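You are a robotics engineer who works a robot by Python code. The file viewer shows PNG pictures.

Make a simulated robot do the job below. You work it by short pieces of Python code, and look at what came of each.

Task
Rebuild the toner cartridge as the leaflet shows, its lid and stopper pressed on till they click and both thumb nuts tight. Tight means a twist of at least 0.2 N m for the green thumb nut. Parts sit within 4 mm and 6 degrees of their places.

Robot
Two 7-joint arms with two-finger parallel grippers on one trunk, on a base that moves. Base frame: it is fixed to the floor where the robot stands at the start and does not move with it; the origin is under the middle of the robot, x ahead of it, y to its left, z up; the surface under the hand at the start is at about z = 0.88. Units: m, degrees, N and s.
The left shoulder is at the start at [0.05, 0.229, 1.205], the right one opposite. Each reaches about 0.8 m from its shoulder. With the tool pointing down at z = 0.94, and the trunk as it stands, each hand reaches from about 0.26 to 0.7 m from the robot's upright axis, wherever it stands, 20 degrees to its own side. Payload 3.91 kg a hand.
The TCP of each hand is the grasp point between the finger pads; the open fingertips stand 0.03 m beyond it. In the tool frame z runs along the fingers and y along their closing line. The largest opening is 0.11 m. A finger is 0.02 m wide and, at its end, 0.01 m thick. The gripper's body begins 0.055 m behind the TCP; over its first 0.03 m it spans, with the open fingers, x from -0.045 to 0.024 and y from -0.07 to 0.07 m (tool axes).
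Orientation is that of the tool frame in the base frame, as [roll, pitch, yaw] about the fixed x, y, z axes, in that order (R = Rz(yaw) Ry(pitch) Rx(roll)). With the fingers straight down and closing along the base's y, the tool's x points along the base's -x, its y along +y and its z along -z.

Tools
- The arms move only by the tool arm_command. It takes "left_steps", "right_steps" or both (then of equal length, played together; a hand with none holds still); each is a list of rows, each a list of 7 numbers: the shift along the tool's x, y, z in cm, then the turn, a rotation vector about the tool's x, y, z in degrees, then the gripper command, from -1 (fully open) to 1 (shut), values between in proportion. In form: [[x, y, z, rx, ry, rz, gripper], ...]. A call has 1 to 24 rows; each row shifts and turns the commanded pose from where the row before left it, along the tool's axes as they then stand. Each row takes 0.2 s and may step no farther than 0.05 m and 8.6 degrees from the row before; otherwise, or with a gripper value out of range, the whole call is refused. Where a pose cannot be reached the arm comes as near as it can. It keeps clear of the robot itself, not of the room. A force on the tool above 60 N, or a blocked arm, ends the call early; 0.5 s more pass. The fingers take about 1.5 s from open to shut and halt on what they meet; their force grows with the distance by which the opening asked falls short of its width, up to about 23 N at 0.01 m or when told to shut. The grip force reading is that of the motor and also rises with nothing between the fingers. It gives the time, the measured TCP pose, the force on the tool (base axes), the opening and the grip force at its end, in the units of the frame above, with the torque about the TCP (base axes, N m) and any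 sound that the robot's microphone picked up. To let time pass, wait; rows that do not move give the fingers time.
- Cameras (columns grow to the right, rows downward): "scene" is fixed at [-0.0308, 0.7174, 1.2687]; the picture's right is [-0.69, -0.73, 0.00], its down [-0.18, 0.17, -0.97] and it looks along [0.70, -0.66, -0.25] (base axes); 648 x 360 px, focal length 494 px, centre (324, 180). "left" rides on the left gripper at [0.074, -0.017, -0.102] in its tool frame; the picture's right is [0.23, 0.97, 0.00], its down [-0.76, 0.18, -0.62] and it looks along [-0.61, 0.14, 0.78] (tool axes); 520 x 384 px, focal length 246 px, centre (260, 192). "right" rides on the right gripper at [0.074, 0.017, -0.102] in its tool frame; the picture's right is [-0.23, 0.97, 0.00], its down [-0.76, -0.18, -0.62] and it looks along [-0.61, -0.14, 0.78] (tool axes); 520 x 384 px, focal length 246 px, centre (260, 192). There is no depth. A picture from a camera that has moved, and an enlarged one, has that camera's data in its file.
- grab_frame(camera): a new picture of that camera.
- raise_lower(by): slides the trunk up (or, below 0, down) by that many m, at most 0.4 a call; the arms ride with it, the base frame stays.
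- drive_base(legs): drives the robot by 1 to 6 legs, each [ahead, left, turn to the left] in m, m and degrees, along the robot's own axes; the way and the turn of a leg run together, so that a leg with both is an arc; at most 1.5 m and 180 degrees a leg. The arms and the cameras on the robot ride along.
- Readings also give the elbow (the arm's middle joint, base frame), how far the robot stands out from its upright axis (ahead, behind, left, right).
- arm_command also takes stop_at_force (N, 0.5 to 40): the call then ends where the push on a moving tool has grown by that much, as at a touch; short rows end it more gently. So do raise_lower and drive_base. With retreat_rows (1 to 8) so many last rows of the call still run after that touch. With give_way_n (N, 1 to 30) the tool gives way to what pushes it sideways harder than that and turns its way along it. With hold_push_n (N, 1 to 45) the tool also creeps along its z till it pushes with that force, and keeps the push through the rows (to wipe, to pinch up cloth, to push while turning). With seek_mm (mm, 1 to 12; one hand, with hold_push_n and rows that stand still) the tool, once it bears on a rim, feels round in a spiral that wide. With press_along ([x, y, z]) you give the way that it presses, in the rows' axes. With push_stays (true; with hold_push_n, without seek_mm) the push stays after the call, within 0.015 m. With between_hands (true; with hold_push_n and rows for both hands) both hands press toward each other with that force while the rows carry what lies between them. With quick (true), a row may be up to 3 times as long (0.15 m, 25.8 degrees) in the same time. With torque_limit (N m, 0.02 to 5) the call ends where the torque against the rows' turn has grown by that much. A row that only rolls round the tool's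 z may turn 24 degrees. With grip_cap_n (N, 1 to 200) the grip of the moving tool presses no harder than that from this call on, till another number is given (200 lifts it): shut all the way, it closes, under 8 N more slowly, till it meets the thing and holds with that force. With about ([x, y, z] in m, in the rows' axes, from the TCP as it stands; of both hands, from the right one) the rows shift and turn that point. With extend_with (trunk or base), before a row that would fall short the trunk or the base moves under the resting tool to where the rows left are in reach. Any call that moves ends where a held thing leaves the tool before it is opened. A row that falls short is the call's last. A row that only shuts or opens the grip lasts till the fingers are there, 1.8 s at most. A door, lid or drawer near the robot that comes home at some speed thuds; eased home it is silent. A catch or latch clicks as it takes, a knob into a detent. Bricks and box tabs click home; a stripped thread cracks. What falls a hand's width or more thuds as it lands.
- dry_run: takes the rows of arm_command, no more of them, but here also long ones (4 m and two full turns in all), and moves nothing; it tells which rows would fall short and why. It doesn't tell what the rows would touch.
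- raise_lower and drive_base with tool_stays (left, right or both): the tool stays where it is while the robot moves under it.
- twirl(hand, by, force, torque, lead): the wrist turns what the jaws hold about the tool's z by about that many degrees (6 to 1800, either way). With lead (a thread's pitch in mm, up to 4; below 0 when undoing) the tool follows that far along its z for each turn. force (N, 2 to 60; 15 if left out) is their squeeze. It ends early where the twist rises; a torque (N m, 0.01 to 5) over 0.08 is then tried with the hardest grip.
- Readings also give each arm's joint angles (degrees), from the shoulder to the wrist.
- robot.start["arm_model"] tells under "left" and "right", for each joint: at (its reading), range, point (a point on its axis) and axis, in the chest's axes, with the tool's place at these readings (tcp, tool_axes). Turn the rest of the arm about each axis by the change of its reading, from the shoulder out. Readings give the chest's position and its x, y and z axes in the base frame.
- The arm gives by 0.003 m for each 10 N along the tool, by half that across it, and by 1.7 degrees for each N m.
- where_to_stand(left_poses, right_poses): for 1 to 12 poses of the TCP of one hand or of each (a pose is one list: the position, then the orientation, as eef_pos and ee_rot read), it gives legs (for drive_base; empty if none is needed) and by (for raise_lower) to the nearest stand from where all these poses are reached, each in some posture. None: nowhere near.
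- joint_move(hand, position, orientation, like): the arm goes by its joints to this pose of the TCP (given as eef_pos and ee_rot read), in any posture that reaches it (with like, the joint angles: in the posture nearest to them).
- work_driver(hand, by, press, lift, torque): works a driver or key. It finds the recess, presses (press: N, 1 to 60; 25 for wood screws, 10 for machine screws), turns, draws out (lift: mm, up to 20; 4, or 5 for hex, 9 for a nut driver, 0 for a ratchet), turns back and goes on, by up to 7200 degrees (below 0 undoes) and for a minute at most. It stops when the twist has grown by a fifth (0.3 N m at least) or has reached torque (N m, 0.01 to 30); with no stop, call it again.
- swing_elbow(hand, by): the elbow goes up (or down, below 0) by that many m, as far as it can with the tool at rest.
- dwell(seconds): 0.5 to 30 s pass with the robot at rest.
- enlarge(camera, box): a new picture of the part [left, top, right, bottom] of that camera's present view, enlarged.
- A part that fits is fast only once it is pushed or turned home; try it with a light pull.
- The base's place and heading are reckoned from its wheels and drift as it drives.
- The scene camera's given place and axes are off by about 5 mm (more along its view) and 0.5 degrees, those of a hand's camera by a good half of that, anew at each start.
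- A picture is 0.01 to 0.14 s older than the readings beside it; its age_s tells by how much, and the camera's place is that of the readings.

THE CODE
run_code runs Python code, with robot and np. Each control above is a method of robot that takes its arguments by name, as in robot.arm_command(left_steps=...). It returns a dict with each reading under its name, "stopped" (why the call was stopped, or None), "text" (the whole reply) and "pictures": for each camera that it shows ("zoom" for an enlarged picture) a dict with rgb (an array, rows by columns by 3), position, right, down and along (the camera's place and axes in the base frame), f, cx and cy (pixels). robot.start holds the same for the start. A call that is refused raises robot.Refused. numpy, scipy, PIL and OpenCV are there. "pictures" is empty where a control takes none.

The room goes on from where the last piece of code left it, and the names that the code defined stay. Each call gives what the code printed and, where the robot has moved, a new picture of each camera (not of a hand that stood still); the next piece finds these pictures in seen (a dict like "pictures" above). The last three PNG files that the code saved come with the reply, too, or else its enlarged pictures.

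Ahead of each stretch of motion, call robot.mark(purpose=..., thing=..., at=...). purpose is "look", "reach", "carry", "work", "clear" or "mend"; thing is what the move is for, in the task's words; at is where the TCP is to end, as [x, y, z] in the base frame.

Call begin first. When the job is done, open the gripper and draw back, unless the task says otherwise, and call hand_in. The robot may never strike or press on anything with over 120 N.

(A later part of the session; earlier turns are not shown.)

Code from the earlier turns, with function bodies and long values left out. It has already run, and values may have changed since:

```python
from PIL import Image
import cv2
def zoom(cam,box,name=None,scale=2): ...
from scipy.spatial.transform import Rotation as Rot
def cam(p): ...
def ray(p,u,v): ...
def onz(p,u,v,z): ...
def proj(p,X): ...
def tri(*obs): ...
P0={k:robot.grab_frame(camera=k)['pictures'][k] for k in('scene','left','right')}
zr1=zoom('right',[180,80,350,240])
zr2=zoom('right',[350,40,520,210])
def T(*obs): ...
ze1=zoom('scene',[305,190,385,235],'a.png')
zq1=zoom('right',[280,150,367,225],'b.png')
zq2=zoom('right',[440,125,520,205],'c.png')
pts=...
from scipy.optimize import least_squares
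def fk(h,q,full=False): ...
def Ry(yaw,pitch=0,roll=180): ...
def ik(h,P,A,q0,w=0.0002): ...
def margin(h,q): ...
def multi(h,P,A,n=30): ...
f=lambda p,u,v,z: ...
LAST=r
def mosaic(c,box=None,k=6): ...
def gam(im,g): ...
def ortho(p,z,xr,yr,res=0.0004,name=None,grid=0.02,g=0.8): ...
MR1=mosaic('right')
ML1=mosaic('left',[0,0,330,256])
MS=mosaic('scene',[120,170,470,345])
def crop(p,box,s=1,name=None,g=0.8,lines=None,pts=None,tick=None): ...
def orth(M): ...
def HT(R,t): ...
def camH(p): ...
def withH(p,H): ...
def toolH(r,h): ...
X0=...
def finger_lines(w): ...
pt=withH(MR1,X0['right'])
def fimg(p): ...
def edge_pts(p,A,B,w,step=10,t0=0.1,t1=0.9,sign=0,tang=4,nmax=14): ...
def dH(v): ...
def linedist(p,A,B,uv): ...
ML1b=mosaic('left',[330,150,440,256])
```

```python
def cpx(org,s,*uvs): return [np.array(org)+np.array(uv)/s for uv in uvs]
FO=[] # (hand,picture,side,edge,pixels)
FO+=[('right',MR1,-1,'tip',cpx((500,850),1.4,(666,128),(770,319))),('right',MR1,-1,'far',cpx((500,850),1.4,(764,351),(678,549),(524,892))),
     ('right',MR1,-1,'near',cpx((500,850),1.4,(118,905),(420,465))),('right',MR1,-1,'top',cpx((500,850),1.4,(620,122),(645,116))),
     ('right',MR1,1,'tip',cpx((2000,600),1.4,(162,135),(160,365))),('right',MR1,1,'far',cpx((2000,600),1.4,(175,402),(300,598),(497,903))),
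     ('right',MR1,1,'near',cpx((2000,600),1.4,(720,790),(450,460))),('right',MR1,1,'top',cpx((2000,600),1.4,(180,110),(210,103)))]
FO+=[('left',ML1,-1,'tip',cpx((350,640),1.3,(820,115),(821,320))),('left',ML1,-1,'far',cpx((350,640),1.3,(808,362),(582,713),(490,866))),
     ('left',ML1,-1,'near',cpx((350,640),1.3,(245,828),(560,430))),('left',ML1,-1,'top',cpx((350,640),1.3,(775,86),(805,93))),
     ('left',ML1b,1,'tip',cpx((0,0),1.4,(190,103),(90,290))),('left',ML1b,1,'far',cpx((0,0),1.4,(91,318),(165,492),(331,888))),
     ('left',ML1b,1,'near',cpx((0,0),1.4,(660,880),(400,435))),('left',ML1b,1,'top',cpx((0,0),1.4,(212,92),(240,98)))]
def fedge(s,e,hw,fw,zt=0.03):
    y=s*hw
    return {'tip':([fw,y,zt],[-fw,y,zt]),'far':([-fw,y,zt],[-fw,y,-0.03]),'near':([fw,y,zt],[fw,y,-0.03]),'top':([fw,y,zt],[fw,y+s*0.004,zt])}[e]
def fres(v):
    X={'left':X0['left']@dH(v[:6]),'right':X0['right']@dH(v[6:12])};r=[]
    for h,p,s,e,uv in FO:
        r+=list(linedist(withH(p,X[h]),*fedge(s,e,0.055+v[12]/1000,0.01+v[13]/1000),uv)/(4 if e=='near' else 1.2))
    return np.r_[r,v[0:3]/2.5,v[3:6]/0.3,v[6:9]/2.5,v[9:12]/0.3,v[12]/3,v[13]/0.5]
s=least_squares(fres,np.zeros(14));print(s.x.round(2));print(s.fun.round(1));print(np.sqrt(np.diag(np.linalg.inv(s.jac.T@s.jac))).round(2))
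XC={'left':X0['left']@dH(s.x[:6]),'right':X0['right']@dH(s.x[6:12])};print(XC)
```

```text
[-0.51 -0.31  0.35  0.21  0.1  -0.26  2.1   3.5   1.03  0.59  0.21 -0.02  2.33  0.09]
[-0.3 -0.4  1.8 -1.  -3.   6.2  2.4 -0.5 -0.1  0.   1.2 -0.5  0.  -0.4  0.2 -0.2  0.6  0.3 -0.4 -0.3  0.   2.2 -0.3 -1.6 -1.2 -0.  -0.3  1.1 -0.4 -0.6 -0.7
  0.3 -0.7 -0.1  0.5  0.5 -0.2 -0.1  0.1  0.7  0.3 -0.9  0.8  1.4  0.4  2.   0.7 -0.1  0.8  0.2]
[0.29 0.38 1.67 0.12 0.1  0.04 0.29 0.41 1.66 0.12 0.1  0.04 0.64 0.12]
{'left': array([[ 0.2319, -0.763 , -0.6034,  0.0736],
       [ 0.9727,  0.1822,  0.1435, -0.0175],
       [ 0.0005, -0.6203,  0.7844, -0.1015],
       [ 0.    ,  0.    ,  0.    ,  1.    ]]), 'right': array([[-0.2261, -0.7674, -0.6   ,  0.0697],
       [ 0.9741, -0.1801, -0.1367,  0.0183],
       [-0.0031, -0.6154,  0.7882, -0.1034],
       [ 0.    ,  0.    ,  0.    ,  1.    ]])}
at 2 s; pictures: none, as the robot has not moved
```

```python
SP=dict(e0=-64.5,e1=-60.3,e2=-52.5,e3=-47.5,e4=-29.5,e5=-21.5,e6=-3.5,e7=7.5,e8=25.5,e9=30.5,e10=48.5,e11=53.5,e12=61.0,e13=65.0,
        yi=115.,yt=118.,yb=131.,r0=150.,r1=155.,rz=8.,rx0=-64.,rx1=64.,zt=-10.,zf=-30.,zp=-18.,hx0=70.,hx1=112.,hy=111.,hz=0.,ht=2.,fx0=-65.,)
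def box(x0,x1,y0,y1,z0,z1): return (np.array([min(x0,x1),min(y0,y1),min(z0,z1)])/1000,np.array([max(x0,x1),max(y0,y1),max(z0,z1)])/1000)
def shell_model(S):
    e=[S['e%d'%i] for i in range(14)];E=[];B=[]
    def ed(a,b): E.append((np.array(a)/1000.,np.array(b)/1000.))
    for s in(-1,1):
        yi,yt,yb,r0,r1=[s*S[k] for k in('yi','yt','yb','r0','r1')]
        for i in range(0,14,2):
            B.append(box(e[i],e[i+1],yi,yb,S['zf'],0))
            ed((e[i],yi,0),(e[i],yb,0));ed((e[i+1],yi,0),(e[i+1],yb,0));ed((e[i],yi,0),(e[i+1],yi,0))
        for i in range(1,13,2):
            ed((e[i],yb,0),(e[i+1],yb,0))
            if 3<=i<=9:
                B.append(box(e[i],e[i+1],yi,yt,S['zf'],S['zt']));B.append(box(e[i],e[i+1],yt,yb,S['zf'],S['zp']))
                ed((e[i],yi,S['zt']),(e[i+1],yi,S['zt']));ed((e[i],yt,S['zt']),(e[i+1],yt,S['zt']))
                ed((e[i],yb,S['zp']),(e[i+1],yb,S['zp']));ed((e[i+1],yt,S['zp']),(e[i+1],yb,S['zp']))
            else: B.append(box(e[i],e[i+1],yi,yb,S['zf'],-17))
        B.append(box(e[0],e[13],yb,r1,S['zf'],0));B.append(box(S['rx0'],S['rx1'],r0,r1,0,S['rz']))
        ed((e[0],yb,0),(e[0],r0,0));ed((e[13],yb,0),(e[13],r0,0));ed((e[0],yi,0),(e[0],yi,S['zf']));ed((e[0],yi,S['zf']),(e[13],yi,S['zf']))
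        z=S['rz'];ed((S['rx0'],r0,z),(S['rx1'],r0,z));ed((S['rx0'],r1,z),(S['rx1'],r1,z));ed((S['rx0'],r0,z),(S['rx0'],r1,z));ed((S['rx1'],r0,z),(S['rx1'],r1,z));ed((S['rx0'],r0,0),(S['rx1'],r0,0))
        for x,h in((-42,18),(0,25),(42,18)): B.append(box(x-3.5,x+3.5,s*141.5,s*148.5,0,h+1))
        ed((S['hx0'],s*S['hy'],S['hz']),(S['hx1'],s*S['hy'],S['hz']));ed((S['hx0']+S['ht'],s*(S['hy']-S['ht']),S['hz']),(S['hx1']-S['ht'],s*(S['hy']-S['ht']),S['hz']))
        for x,yy in((S['hx0'],S['hy']),(S['hx1'],S['hy']),(S['hx0']+S['ht'],S['hy']-S['ht']),(S['hx1']-S['ht'],S['hy']-S['ht'])): ed((x,0,S['hz']),(x,s*yy,S['hz']))
        ed((S['hx0'],0,S['zf']),(S['hx0'],s*S['hy'],S['zf']));ed((S['hx0'],s*S['hy'],S['hz']),(S['hx0'],s*S['hy'],S['zf']))
        ed((S['fx0'],0,S['zf']),(S['fx0'],yi,S['zf']))
    B.append(box(S['hx0'],S['hx1'],-S['hy'],S['hy'],S['zf'],S['hz']))
    return E,B
def hit(o,X,B,eps=0.0008):
    if not len(B):return False
    d=X-o;L=np.linalg.norm(d);d=d/L+1e-12
    lo=np.array([b[0] for b in B]);hi=np.array([b[1] for b in B])
    t1=(lo-o)/d;t2=(hi-o)/d;tn=np.minimum(t1,t2).max(1);tf=np.maximum(t1,t2).min(1)
    return bool(((tn<tf-0.0001)&(tn<L-eps)&(tf>0)).any())
def hand_boxes(w,extra=()):
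    h=w*500+2.3
    return [box(-11.5,11.5,s*(h-1),s*(h+11),-1,31) for s in(-1,1)]+[box(-12,12,s*(h-1),s*(h+17),-60,1) for s in(-1,1)]+[box(-45,26,-75,75,-90,-53)]+list(extra)
def ap(H,X): return np.asarray(X,float)@H[:3,:3].T+H[:3,3]
inv=np.linalg.inv
def measure(p,Hc,E,B,w,occ=(),step=12,nmax=14):
    # Hc: camera pose in the model frame; occ: list of (H model->frame, boxes)
    q=withH(p,Hc);fimg(p);q['_f']=p['_f'];o=Hc[:3,3];M=[]
    for k,ed in enumerate(E):
        A,Bp=ed[:2]
        if min((A-o)@Hc[:3,2],(Bp-o)@Hc[:3,2])<0.02:continue
        for s,uv,g in edge_pts(q,A,Bp,w,step=step,t0=0.17,t1=0.83,nmax=nmax):
            X=A+(Bp-A)*s
            if hit(o,X,B):continue
            if any(hit(ap(H,o),ap(H,X),bb) for H,bb in occ):continue
            M.append((k,uv[0],uv[1],g))
    return np.array(M).reshape(-1,4)
def eres(p,Hc,E,M):
    k=M[:,0].astype(int);q=withH(p,Hc)
    a=proj(q,np.array([e[0] for e in E]))[k];b=proj(q,np.array([e[1] for e in E]))[k]
    t=b-a;t/=np.linalg.norm(t,axis=1)[:,None];d=M[:,1:3]-a
    return d[:,1]*t[:,0]-d[:,0]*t[:,1]
def Hyaw(x,y,z,yaw): return HT(Rot.from_euler('z',yaw,degrees=True).as_matrix(),[x,y,z])
def fixed(p,h): return camH(p)@inv(X0[h])@XC[h]
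HS=Hyaw(0.7135,0.1032,0.9315,-1.15)
E,B=shell_model(SP)
def show(p,Hc,E,name,s=None,box_=None,M=None,g=0.7):
    q=withH(p,Hc)
    if box_ is None:
        uv=proj(q,np.array([x for e in E for x in e[:2]]));box_=[max(0,uv[:,0].min()-30),max(0,uv[:,1].min()-30),min(p['rgb'].shape[1],uv[:,0].max()+30),min(p['rgb'].shape[0],uv[:,1].max()+30)]
    if s is None:s=min(1300/(box_[2]-box_[0]),1000/(box_[3]-box_[1]))
    im=crop(q,box_,s,lines=[e for e in E if min((e[0]-Hc[:3,3])@Hc[:3,2],(e[1]-Hc[:3,3])@Hc[:3,2])>0.02] if M is None else None,g=g)
    if M is not None:
        r=eres(p,Hc,E,M)
        for m,rr in zip(M,r): cv2.circle(im,(int((m[1]-int(box_[0]))*s),int((m[2]-int(box_[1]))*s)),2,(0,255,0) if abs(rr)<1.5 else (255,0,0),-1)
    if name:Image.fromarray(im).save(name)
    return im
def fitcam(p,Hc,E,B,occf=lambda H:(),ws=(10,5,3),sig=(3,0.5),verbose=True):
    H0=Hc.copy();v=np.zeros(6)
    for w in ws:
        M=measure(p,Hc,E,B,w,occf(Hc))
        s=least_squares(lambda v:np.r_[eres(p,H0@dH(v),E,M),v[:3]/sig[0],v[3:]/sig[1]],v,loss='cauchy',f_scale=max(0.8,w/4));v=s.x;Hc=H0@dH(v)
    r=eres(p,Hc,E,M)
    if verbose:print('n',len(M),'inl',(abs(r)<1.5).sum(),'med',np.median(abs(r)).round(2),'dv',v.round(2))
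    return Hc,M
def hocc(h,w,extra=()): return lambda Hc:[(XC[h]@inv(Hc),hand_boxes(w,extra))]
HR1,M1=fitcam(MR1,inv(HS)@camH(MR1),E,B,hocc('right',0.11),ws=(8,5,3))
show(MR1,HR1,E,'a.png',M=M1)
show(ML1,inv(HS)@fixed(ML1,'left'),E,'b.png')
show(MS,inv(HS)@camH(MS),E,'c.png')
```

```text
n 406 inl 273 med 0.89 dv [-2.36 -3.9   2.31 -0.65  0.39  0.16]
at 2 s; pictures: a.png, b.png, c.png
```

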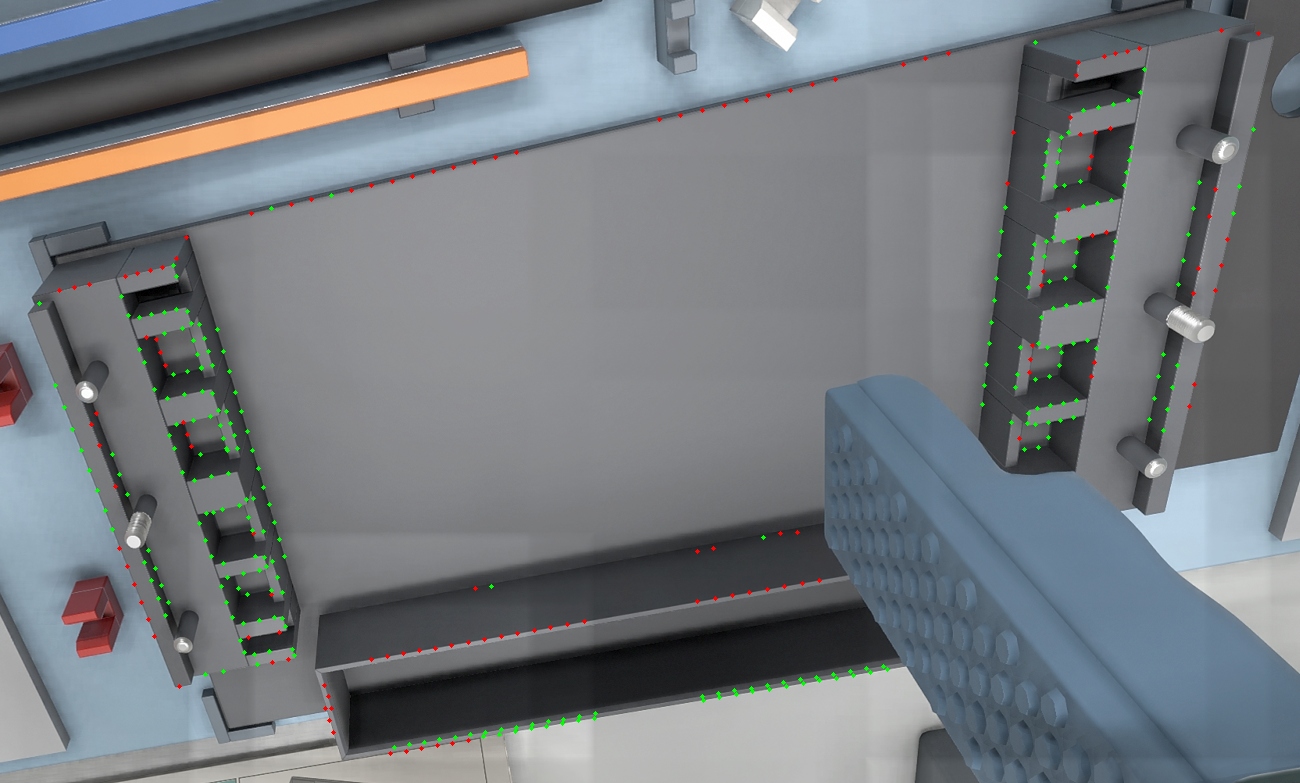

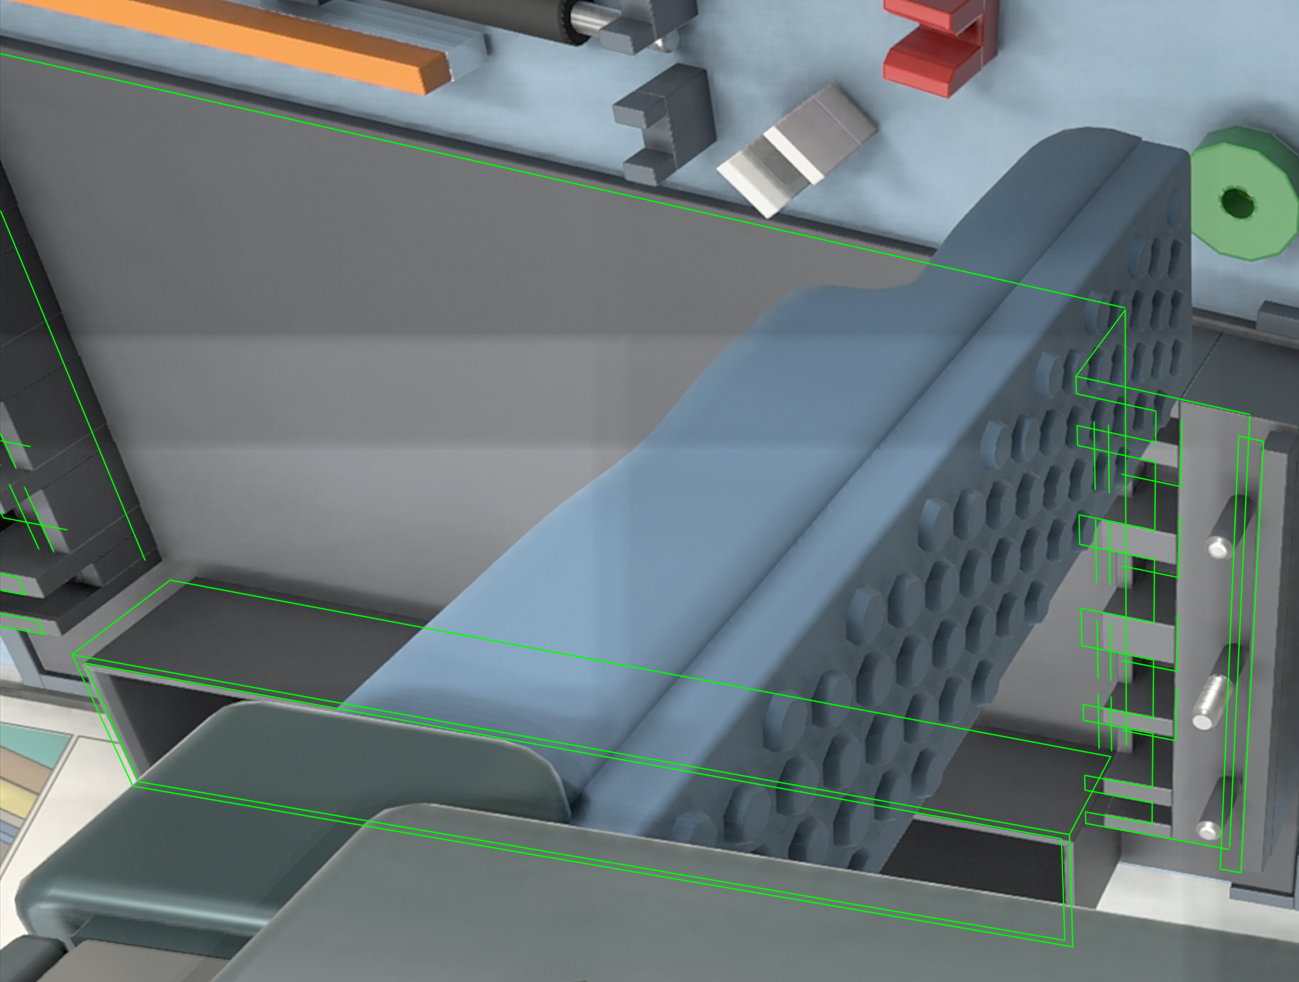

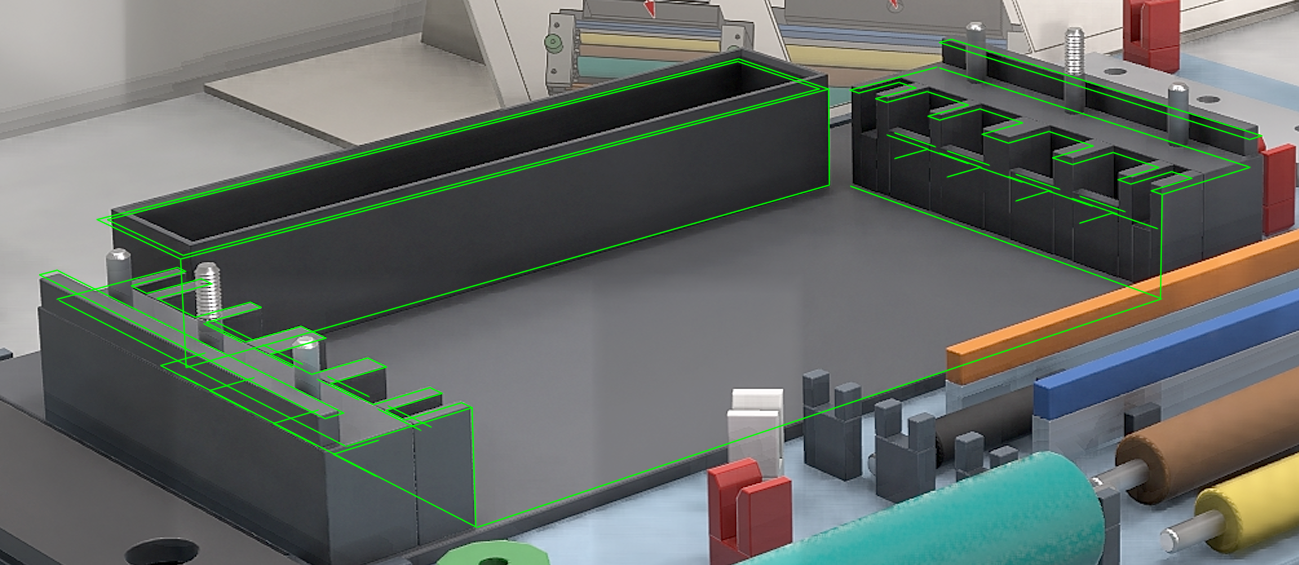

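```python
def samples(p,Hc,E,B,occ=(),step=8):
    q=withH(p,Hc);o=Hc[:3,3];S=[]
    for ed in E:
        A,Bp=ed[:2]
        if min((A-o)@Hc[:3,2],(Bp-o)@Hc[:3,2])<0.02:continue
        a,b=proj(q,A),proj(q,Bp);L=np.linalg.norm(b-a)
        if L<5:continue
        t=(b-a)/L
        for s in np.linspace(0.15,0.85,int(np.clip(L/step,2,8))):
            X=A+(Bp-A)*s
            if hit(o,X,B) or any(hit(ap(H,o),ap(H,X),bb) for H,bb in occ):continue
            S.append([*proj(q,X),-t[1],t[0]])
    return np.array(S)
def coarse(p,Hc,E,B,occ=(),R=36,sm=2.0,dist=None):
    S=samples(p,Hc,E,B,occ);G=cv2.GaussianBlur(fimg(p),(0,0),sm)
    H,W=G.shape[:2];S=S[(S[:,0]>R+3)&(S[:,1]>R+3)&(S[:,0]<W-R-3)&(S[:,1]<H-R-3)]
    gx=cv2.Sobel(G,cv2.CV_32F,1,0)/8;gy=cv2.Sobel(G,cv2.CV_32F,0,1)/8;acc=np.zeros((2*R+1,2*R+1))
    for u,v,nx,ny in S:
        u=int(u);v=int(v);sl=np.s_[v-R:v+R+1,u-R:u+R+1]
        a=np.linalg.norm(gx[sl]*nx+gy[sl]*ny,axis=2);t=np.linalg.norm(gx[sl]*ny-gy[sl]*nx,axis=2)
        acc+=np.clip(a-t,0,5)
    j,i=np.unravel_index(acc.argmax(),acc.shape);du,dv=i-R,j-R
    if dist is None:
        o=Hc[:3,3];zs=[((e[0]+e[1])/2-o)@Hc[:3,2] for e in E];q=withH(p,Hc);uv=proj(q,np.array([(e[0]+e[1])/2 for e in E]))
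        ok=(uv[:,0]>0)&(uv[:,1]>0)&(uv[:,0]<W)&(uv[:,1]<H)&(np.array(zs)>0.02);dist=np.median(np.array(zs)[ok])
    return Hc@dH([-du*dist/p['f']*1000,-dv*dist/p['f']*1000,0,0,0,0]),(du,dv,round(acc.max()/np.median(acc),2))
SP.update(hz=3.5,hy=110.,fx0=-66.)
E,B=shell_model(SP);Eb=[e for e in E if e[0][0]<0.068]
V=[]
for p,h,H in((MR1,'right',HR1),(ML1,'left',inv(HS)@fixed(ML1,'left')),(MS,None,inv(HS)@camH(MS)),(zq1,'right',inv(HS)@fixed(zq1,'right')),(zq2,'right',inv(HS)@fixed(zq2,'right'))):
    of=hocc(h,0.11) if h else (lambda H:())
    H,info=coarse(p,H,Eb,B,of(H));print(info)
    H,M=fitcam(p,H,Eb,B,of,ws=(6,4,3),sig=(6,0.6));V.append([p,h,H,of])
keys=[k for k in SP if k not in('yi',)]
for w in(7,5,3,3):
    E,B=shell_model(SP);Ms=[measure(p,H,E,B,w,of(H)) for p,h,H,of in V];x0=np.array([SP[k] for k in keys])
    def res(x):
        S=dict(SP);S.update(zip(keys,x0+x[:len(keys)]));E,_=shell_model(S);r=[x[:len(keys)]/3]
        for i,(p,h,H,of) in enumerate(V):
            v=x[len(keys)+6*i:][:6];r+=[eres(p,H@dH(v),E,Ms[i]),v[:3]/5,v[3:]/0.5]
        r.append([(S['e0']+S['e13'])*10])
        return np.concatenate(r)
    s=least_squares(res,np.zeros(len(keys)+6*len(V)),loss='cauchy',f_scale=max(0.7,w/4))
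    SP.update(zip(keys,x0+s.x[:len(keys)]))
    for i in range(len(V)):V[i][2]=V[i][2]@dH(s.x[len(keys)+6*i:][:6])
    print(w,np.median(abs(s.fun)))
print({k:round(float(v),2) for k,v in SP.items()})
E,B=shell_model(SP)
def pr(H): return np.r_[H[:3,3]*1000,Rot.from_matrix(H[:3,:3]).as_euler('xyz',degrees=True)].round(2)
for p,h,H,of in V: print(h,'shell in base',pr((fixed(p,h) if h else camH(p))@inv(H)))
show(MR1,V[0][2],E,'a.png');show(ML1,V[1][2],E,'b.png');show(MS,V[2][2],E,'c.png')
```

```text
(np.int64(0), np.int64(2), np.float64(3.72))
n 332 inl 234 med 0.92 dv [ 1.22  0.58 -0.49  0.02 -0.18 -0.06]
(np.int64(17), np.int64(2), np.float64(4.34))
n 107 inl 102 med 0.41 dv [-0.45 -2.96  1.04 -0.31 -0.03 -0.13]
(np.int64(1), np.int64(-2), np.float64(2.73))
n 190 inl 173 med 0.45 dv [ 7.52  0.32 -0.36 -0.02 -0.35  0.59]
(np.int64(1), np.int64(-9), np.float64(4.2))
n 50 inl 47 med 0.19 dv [-2.98 -9.85  1.87 -1.2   0.45  0.49]
(np.int64(4), np.int64(-9), np.float64(4.54))
n 59 inl 51 med 0.46 dv [  4.94 -10.04   1.19  -1.4   -0.23  -0.03]
7 0.3120487756072947
5 0.30220994462160267
3 0.1927818312080567
3 0.1868461618418067
{'e0': -64.27, 'e1': -59.76, 'e2': -53.05, 'e3': -47.53, 'e4': -29.83, 'e5': -21.77, 'e6': -4.07, 'e7': 6.98, 'e8': 24.66, 'e9': 29.77, 'e10': 47.46, 'e11': 53.17, 'e12': 59.77, 'e13': 64.27, 'yi': 115.0, 'yt': 118.31, 'yb': 131.15, 'r0': 149.78, 'r1': 155.37, 'rz': 7.91, 'rx0': -62.28, 'rx1': 62.28, 'zt': -9.96, 'zf': -30.58, 'zp': -18.99, 'hx0': 67.32, 'hx1': 106.88, 'hy': 108.81, 'hz': 4.07, 'ht': -0.01, 'fx0': -67.15}
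right shell in base [712.88 106.66 934.05   0.05   0.47  -1.12]
left shell in base [714.17 107.7  931.69  -0.3    0.03  -1.24]
None shell in base [712.36 104.34 933.08  -0.39   0.31  -1.1 ]
right shell in base [714.04 104.24 927.89   0.14   0.08  -1.37]
right shell in base [710.27 103.39 930.76   0.35   0.16  -1.36]
at 2 s; pictures: a.png, b.png, c.png
```

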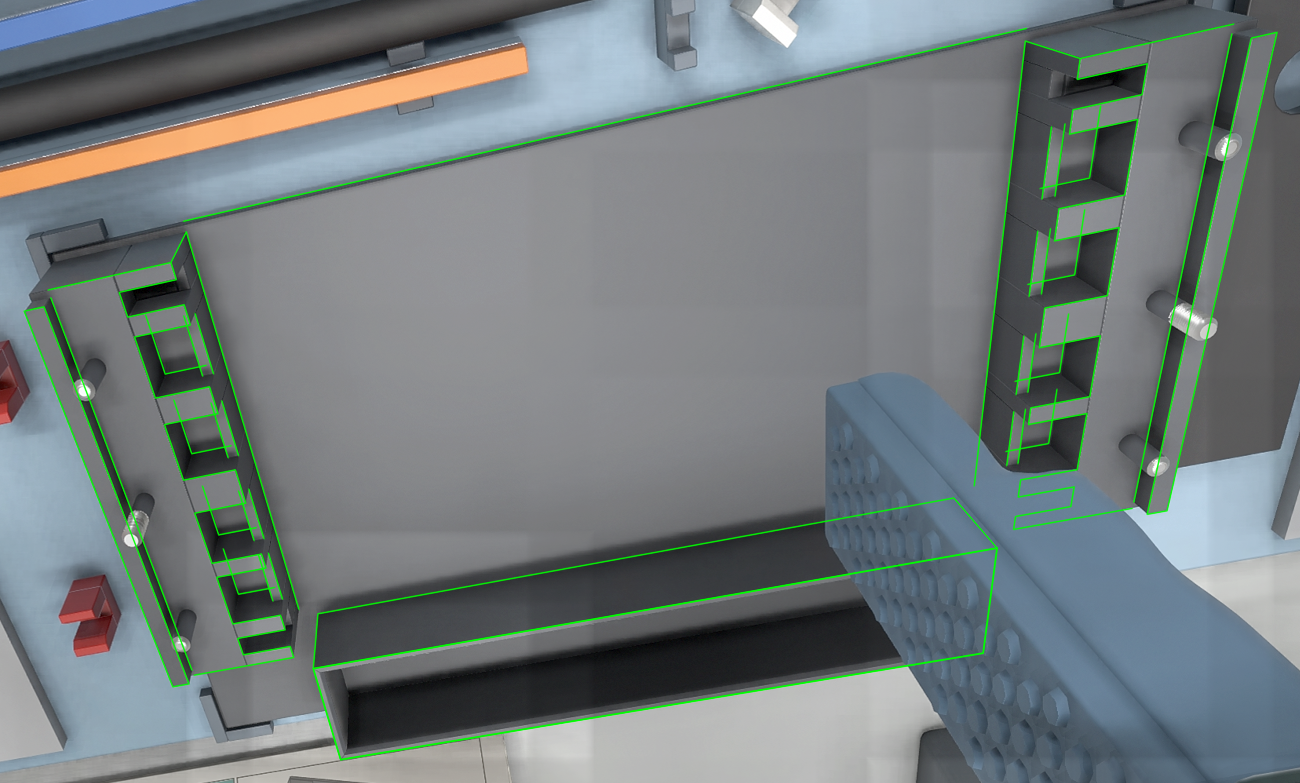

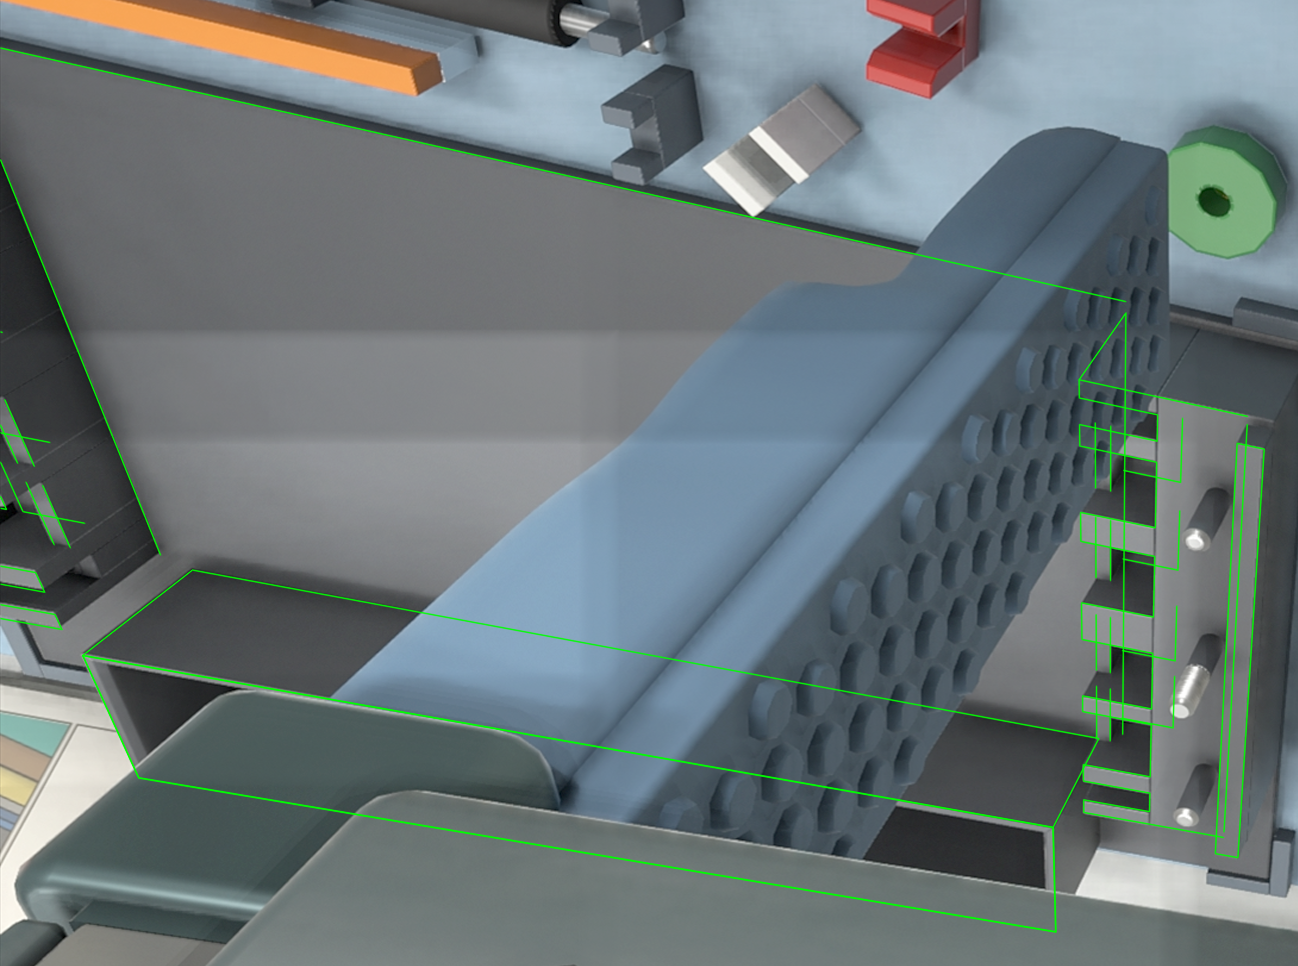

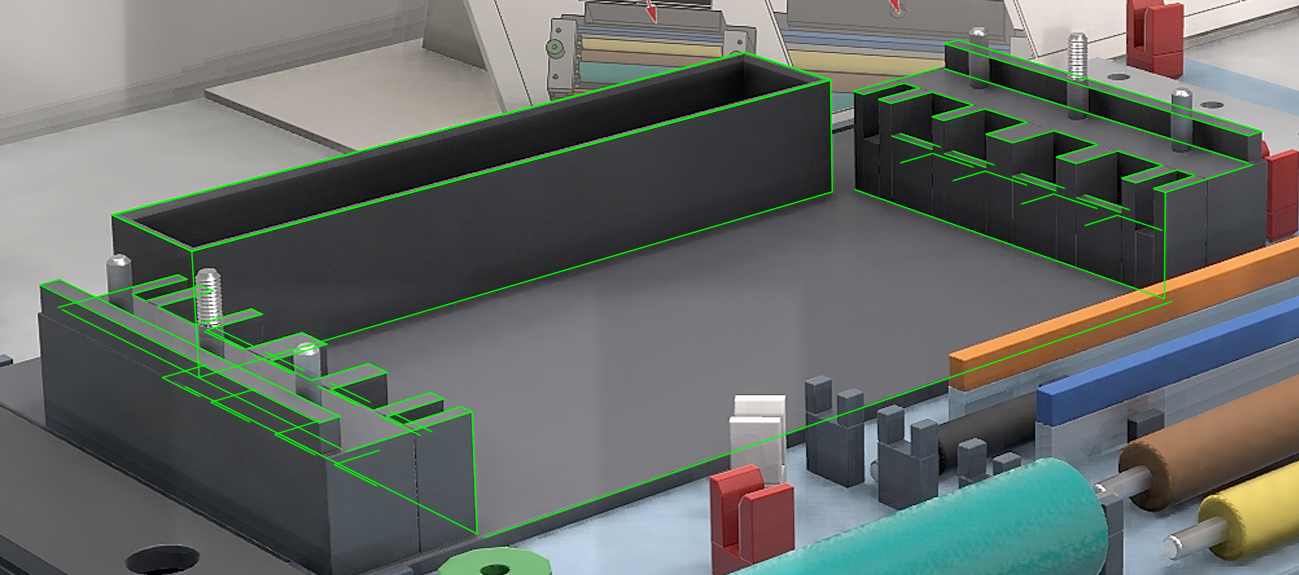

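```python
k=1.0113
for kk in SP: SP[kk]*=k
SP['ht']=2.0
for v in V: v[2][:3,3]*=k
def mkshell():
    global E,B,Eb
    E,B=shell_model(SP)
    E=[e for e in E if not (SP['hx0']+1<e[0][0]*1000<SP['hx1']-1)]
    Eb=[e for e in E if e[0][0]<0.067]
mkshell()
print({k:round(float(v),2) for k,v in SP.items()})
CR1=withH(MR1,V[0][2]);CL1=withH(ML1,V[1][2]);CS=withH(MS,V[2][2])
# start views: same hand pose as zq1 / zq2, fitted together
def fitmulti(ps,Hc,E,B,occf,ws=(6,4,3),sig=(4,0.3)):
    H0=Hc.copy();v=np.zeros(6)
    for w in ws:
        Ms=[measure(p,Hc,E,B,w,occf(Hc)) for p in ps]
        s=least_squares(lambda v:np.concatenate([eres(p,H0@dH(v),E,M) for p,M in zip(ps,Ms) if len(M)]+[v[:3]/sig[0],v[3:]/sig[1]]),v,loss='cauchy',f_scale=max(0.7,w/4));v=s.x;Hc=H0@dH(v)
    return Hc
HR0=fitmulti([zq1,zq2],V[3][2],E,B,hocc('right',0.11),ws=(20,12,6,3),sig=(10,1));print(pr(fixed(zq1,'right')@inv(HR0)))
cq1=withH(zq1,HR0);ce1=withH(ze1,V[2][2]);cr1=withH(zr1,HR0);cr2=withH(zr2,HR0)
for k_,v in pts.items():
    if k_.startswith('R2') or 'stud' in k_ or 'pin' in k_: print(k_,T((ce1,*v[0][1:]),(cq1,*v[1][1:])))
ortho(CR1,-0.035,(-0.21,0.13),(-0.31,0.31),0.0005,'a.png')
ortho(CL1,-0.035,(-0.21,0.13),(-0.05,0.33),0.00035,'b.png')
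```

```text
{'e0': -64.99, 'e1': -60.43, 'e2': -53.65, 'e3': -48.07, 'e4': -30.16, 'e5': -22.02, 'e6': -4.12, 'e7': 7.06, 'e8': 24.94, 'e9': 30.11, 'e10': 48.0, 'e11': 53.77, 'e12': 60.44, 'e13': 64.99, 'yi': 116.3, 'yt': 119.64, 'yb': 132.64, 'r0': 151.47, 'r1': 157.13, 'rz': 8.0, 'rx0': -62.98, 'rx1': 62.99, 'zt': -10.07, 'zf': -30.92, 'zp': -19.2, 'hx0': 68.08, 'hx1': 108.09, 'hy': 110.04, 'hz': 4.12, 'ht': 2.0, 'fx0': -67.91}
[714.54 105.88 927.11   0.09   0.21  -1.13]
studtop (array([-0.0001, -0.1462,  0.0257]), [0.1, 0.1])
pintop (array([-0.0421, -0.1462,  0.0181]), [0.1, 0.1])
R2 top a (array([-0.0453, -0.1803, -0.0094]), [0.2, 0.2])
R2 top b (array([-0.0457, -0.192 , -0.0097]), [0.0, 0.0])
R2 bot b (array([-0.045 , -0.1923, -0.0355]), [0.3, 0.3])
at 2 s; pictures: a.png, b.png
```

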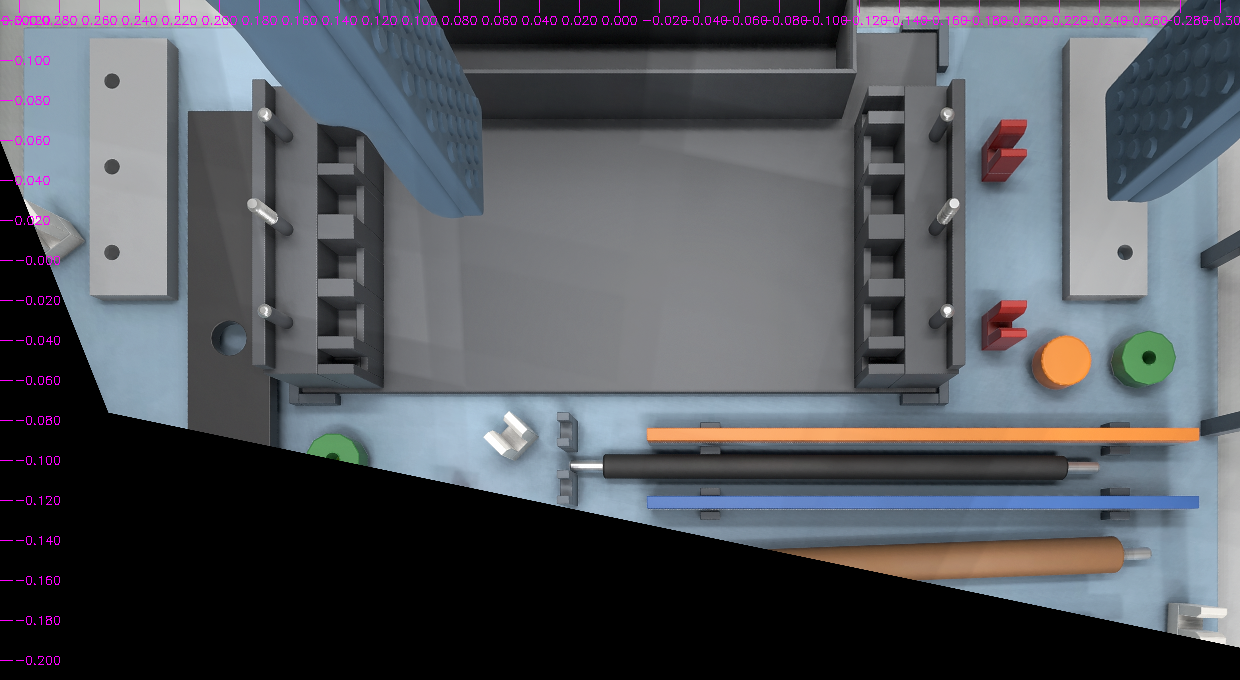

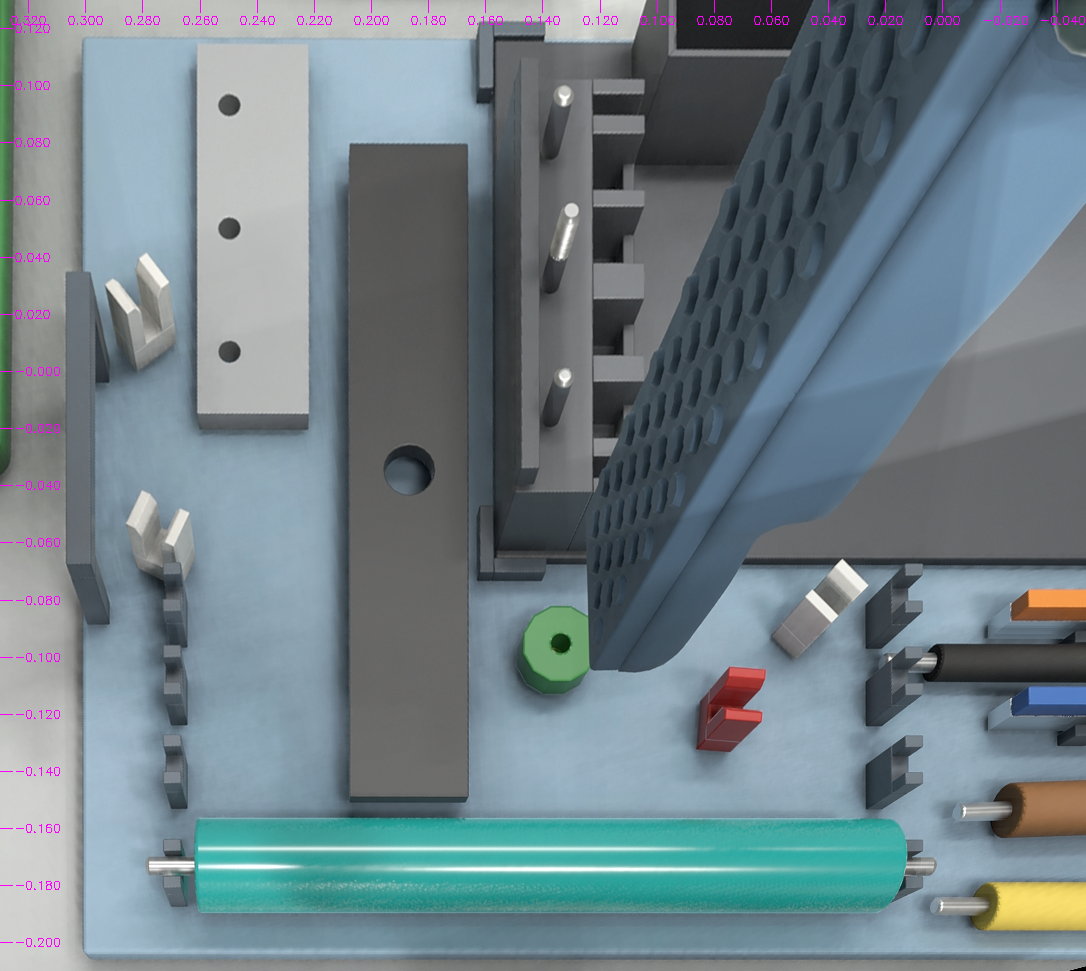

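```python
BP=dict(W=16.5,T=12.,H=26.,hb=8.,sw=7.5,cw=2.5,ch=3.,z=-35.)
def bearing_model(S):
    w,t,H,hb,s,cw,ch=S['W']/2,S['T']/2,S['H'],S['hb'],S['sw']/2,S['cw'],S['ch'];E=[];B=[box(-w,w,-t,t,0,hb)]
    def ed(a,b): E.append((np.array(a)/1000.,np.array(b)/1000.))
    for a in(-1,1):
        B+=[box(a*s,a*w,-t,t,hb,H-ch),box(a*(s+cw),a*w,-t,t,H-ch,H)]
        ed((a*w,-t,H),(a*w,t,H));ed((a*w,-t,0),(a*w,t,0));ed((-w,a*t,0),(w,a*t,0));ed((-s,a*t,hb),(s,a*t,hb));ed((a*s,-t,H-ch),(a*s,t,H-ch));ed((a*(s+cw),-t,H),(a*(s+cw),t,H))
        for b in(-1,1): ed((a*w,b*t,0),(a*w,b*t,H));ed((a*s,b*t,hb),(a*s,b*t,H-ch))
    return E,B
def xf(H,E): return [(ap(H,e[0]),ap(H,e[1])) for e in E]
BE,BB=bearing_model(BP)
BR={'W1':[-182,-280,0],'W2':[-88,50,-40],'W3':[-66,274,65],'W4':[11,277,-50],'R1':[-124,80.5,0],'R2':[-36.8,-186.3,0],'R3':[48,-187,0],'R4':[100,-280,0]}
def bH(b,z=None): return Hyaw(b[0]/1000,b[1]/1000,(BP['z'] if z is None else z)/1000,b[2])
def thumbs(views,names,fn,sz=190):
    rows=[]
    for v in views:
        row=[]
        for n in names:
            Ew=xf(bH(BR[n]),BE);uv=proj(v,np.array([x for e in Ew for x in e]));c=uv.mean(0);r=max(np.ptp(uv,axis=0))*0.85
            if not(0<c[0]<v['rgb'].shape[1] and 0<c[1]<v['rgb'].shape[0]): row.append(np.zeros((sz,sz,3),np.uint8));continue
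            im=crop(v,[c[0]-r,c[1]-r,c[0]+r,c[1]+r],sz/(2*r),lines=Ew);row.append(cv2.resize(im,(sz,sz)))
        rows.append(np.hstack(row))
    Image.fromarray(np.vstack(rows)).save(fn)
thumbs([CS,CR1,CL1],['W1','W2','W3','W4'],'a.png',320);thumbs([CS,CR1,CL1],['R1','R2','R3','R4'],'b.png',320)
```

```text
at 2 s; pictures: a.png, b.png
```

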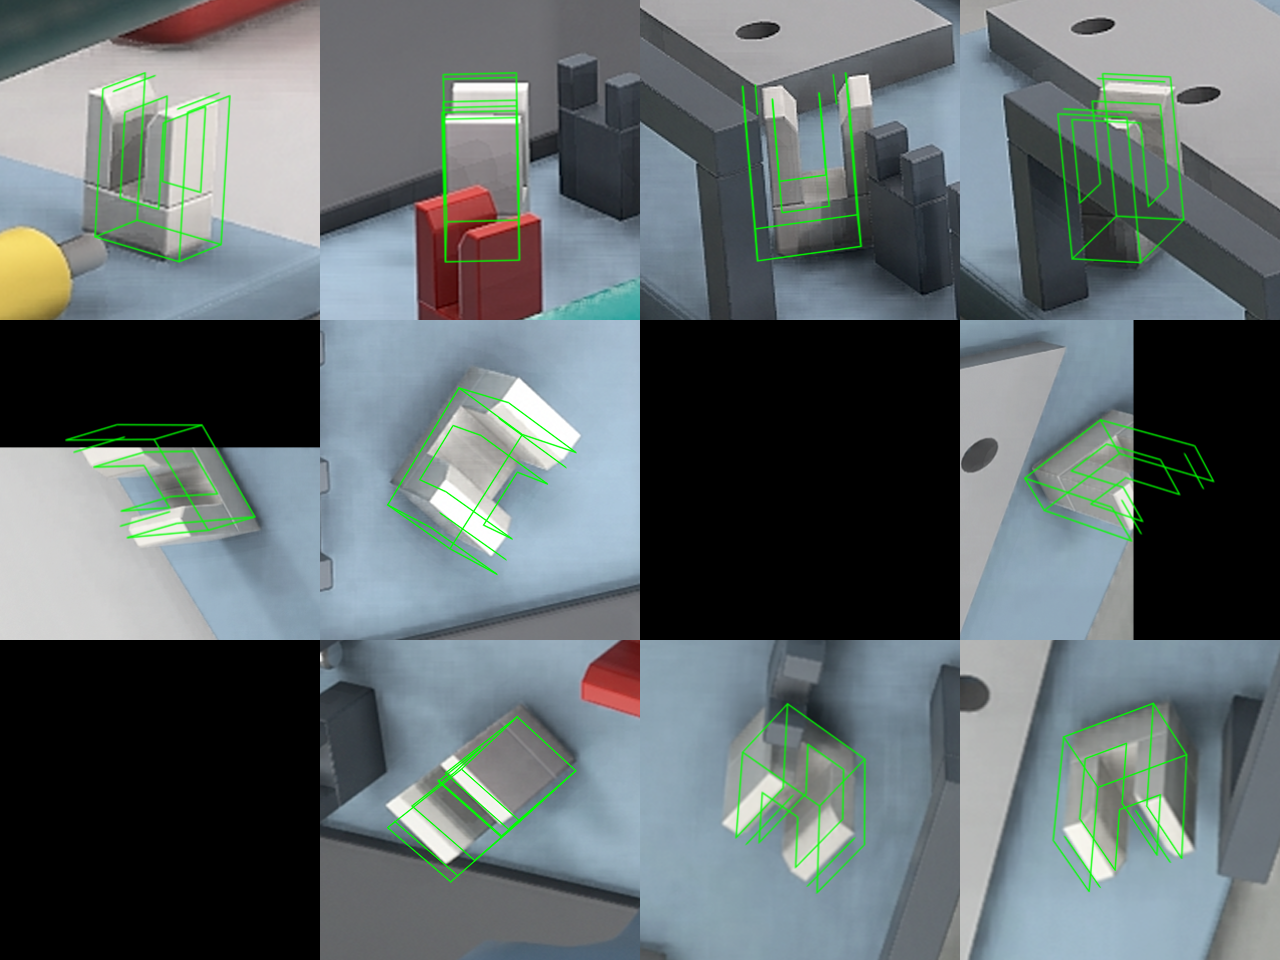

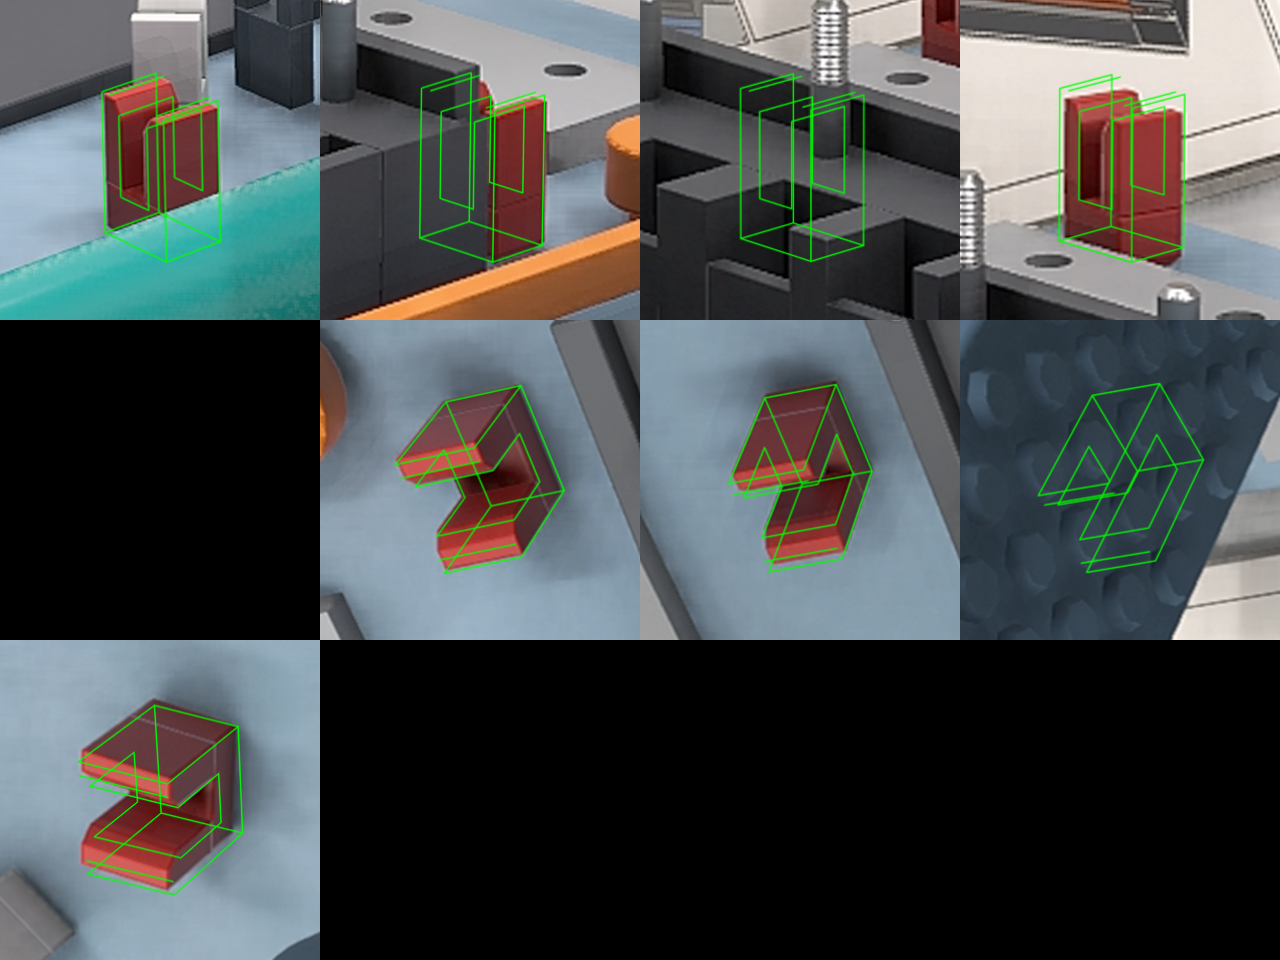

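```python
BR.update(W2=[-89,49,-44],W3=[-65.5,271.5,55],W4=[10,278,-50],W1=[-182.5,-278.5,-5],R4=[97,-276,-8])
BP.update(H=25.5,ch=4.,cw=2.,sw=8.,z=-35.3)
use={'W1':[CS,cr1],'W2':[CS,CR1,CL1,cr2],'W3':[CS,CL1],'W4':[CL1,CS,CR1],'R1':[CS,CL1,cr2],'R2':[CR1,cq1,CS],'R3':[CR1,cq1],'R4':[CS]}
OCC=[box(-90,-5,292,300,-35,8),box(-95,-72,263,272,-35,-9)]
bk=list(BP)
for w in(7,5,3,3):
    BE,BB=bearing_model(BP);Ms={}
    for n in BR:
        for j,v in enumerate(use[n]):
            Ms[n,j]=measure(v,inv(bH(BR[n]))@camH(v),BE,BB,w,[(bH(BR[n]),B+OCC)],step=6)
    x0=np.r_[[BP[k] for k in bk],np.concatenate([BR[n] for n in BR])]
    def res(x):
        S=dict(zip(bk,x));Em,_=bearing_model(S);r=[(x-x0)/4]
        for i,n in enumerate(BR):
            for j,v in enumerate(use[n]):
                if len(Ms[n,j]): r.append(eres(v,inv(bH(x[len(bk)+3*i:][:3],S['z']))@camH(v),Em,Ms[n,j]))
        return np.concatenate(r)
    s=least_squares(res,x0,loss='cauchy',f_scale=max(0.7,w/4))
    BP.update(zip(bk,s.x))
    for i,n in enumerate(BR):BR[n]=s.x[len(bk)+3*i:][:3]
print({k:round(float(v),2) for k,v in BP.items()});print(BR)
BE,BB=bearing_model(BP)
thumbs([CS,cr1,CL1],['W1','W2','W3','W4'],'a.png',320);thumbs([CS,CR1,CL1],['R1','R2','R3','R4'],'b.png',320)
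```

```text
{'W': 17.11, 'T': 11.8, 'H': 24.37, 'hb': 8.47, 'sw': 6.99, 'cw': 1.77, 'ch': 2.87, 'z': -34.36}
{'W1': array([-180.1557, -279.209 ,   -3.6967]), 'W2': array([-90.5196,  50.3982, -44.3301]), 'W3': array([-67.4739, 271.6372,  63.3416]), 'W4': array([  9.2532, 278.2963, -53.7356]), 'R1': array([-124.4429,   80.0161,   -5.5016]), 'R2': array([ -36.9523, -186.3973,   -0.1313]), 'R3': array([  47.2328, -186.4443,   -0.2541]), 'R4': array([  98.4176, -278.6448,  -13.1925])}
at 2 s; pictures: a.png, b.png
```

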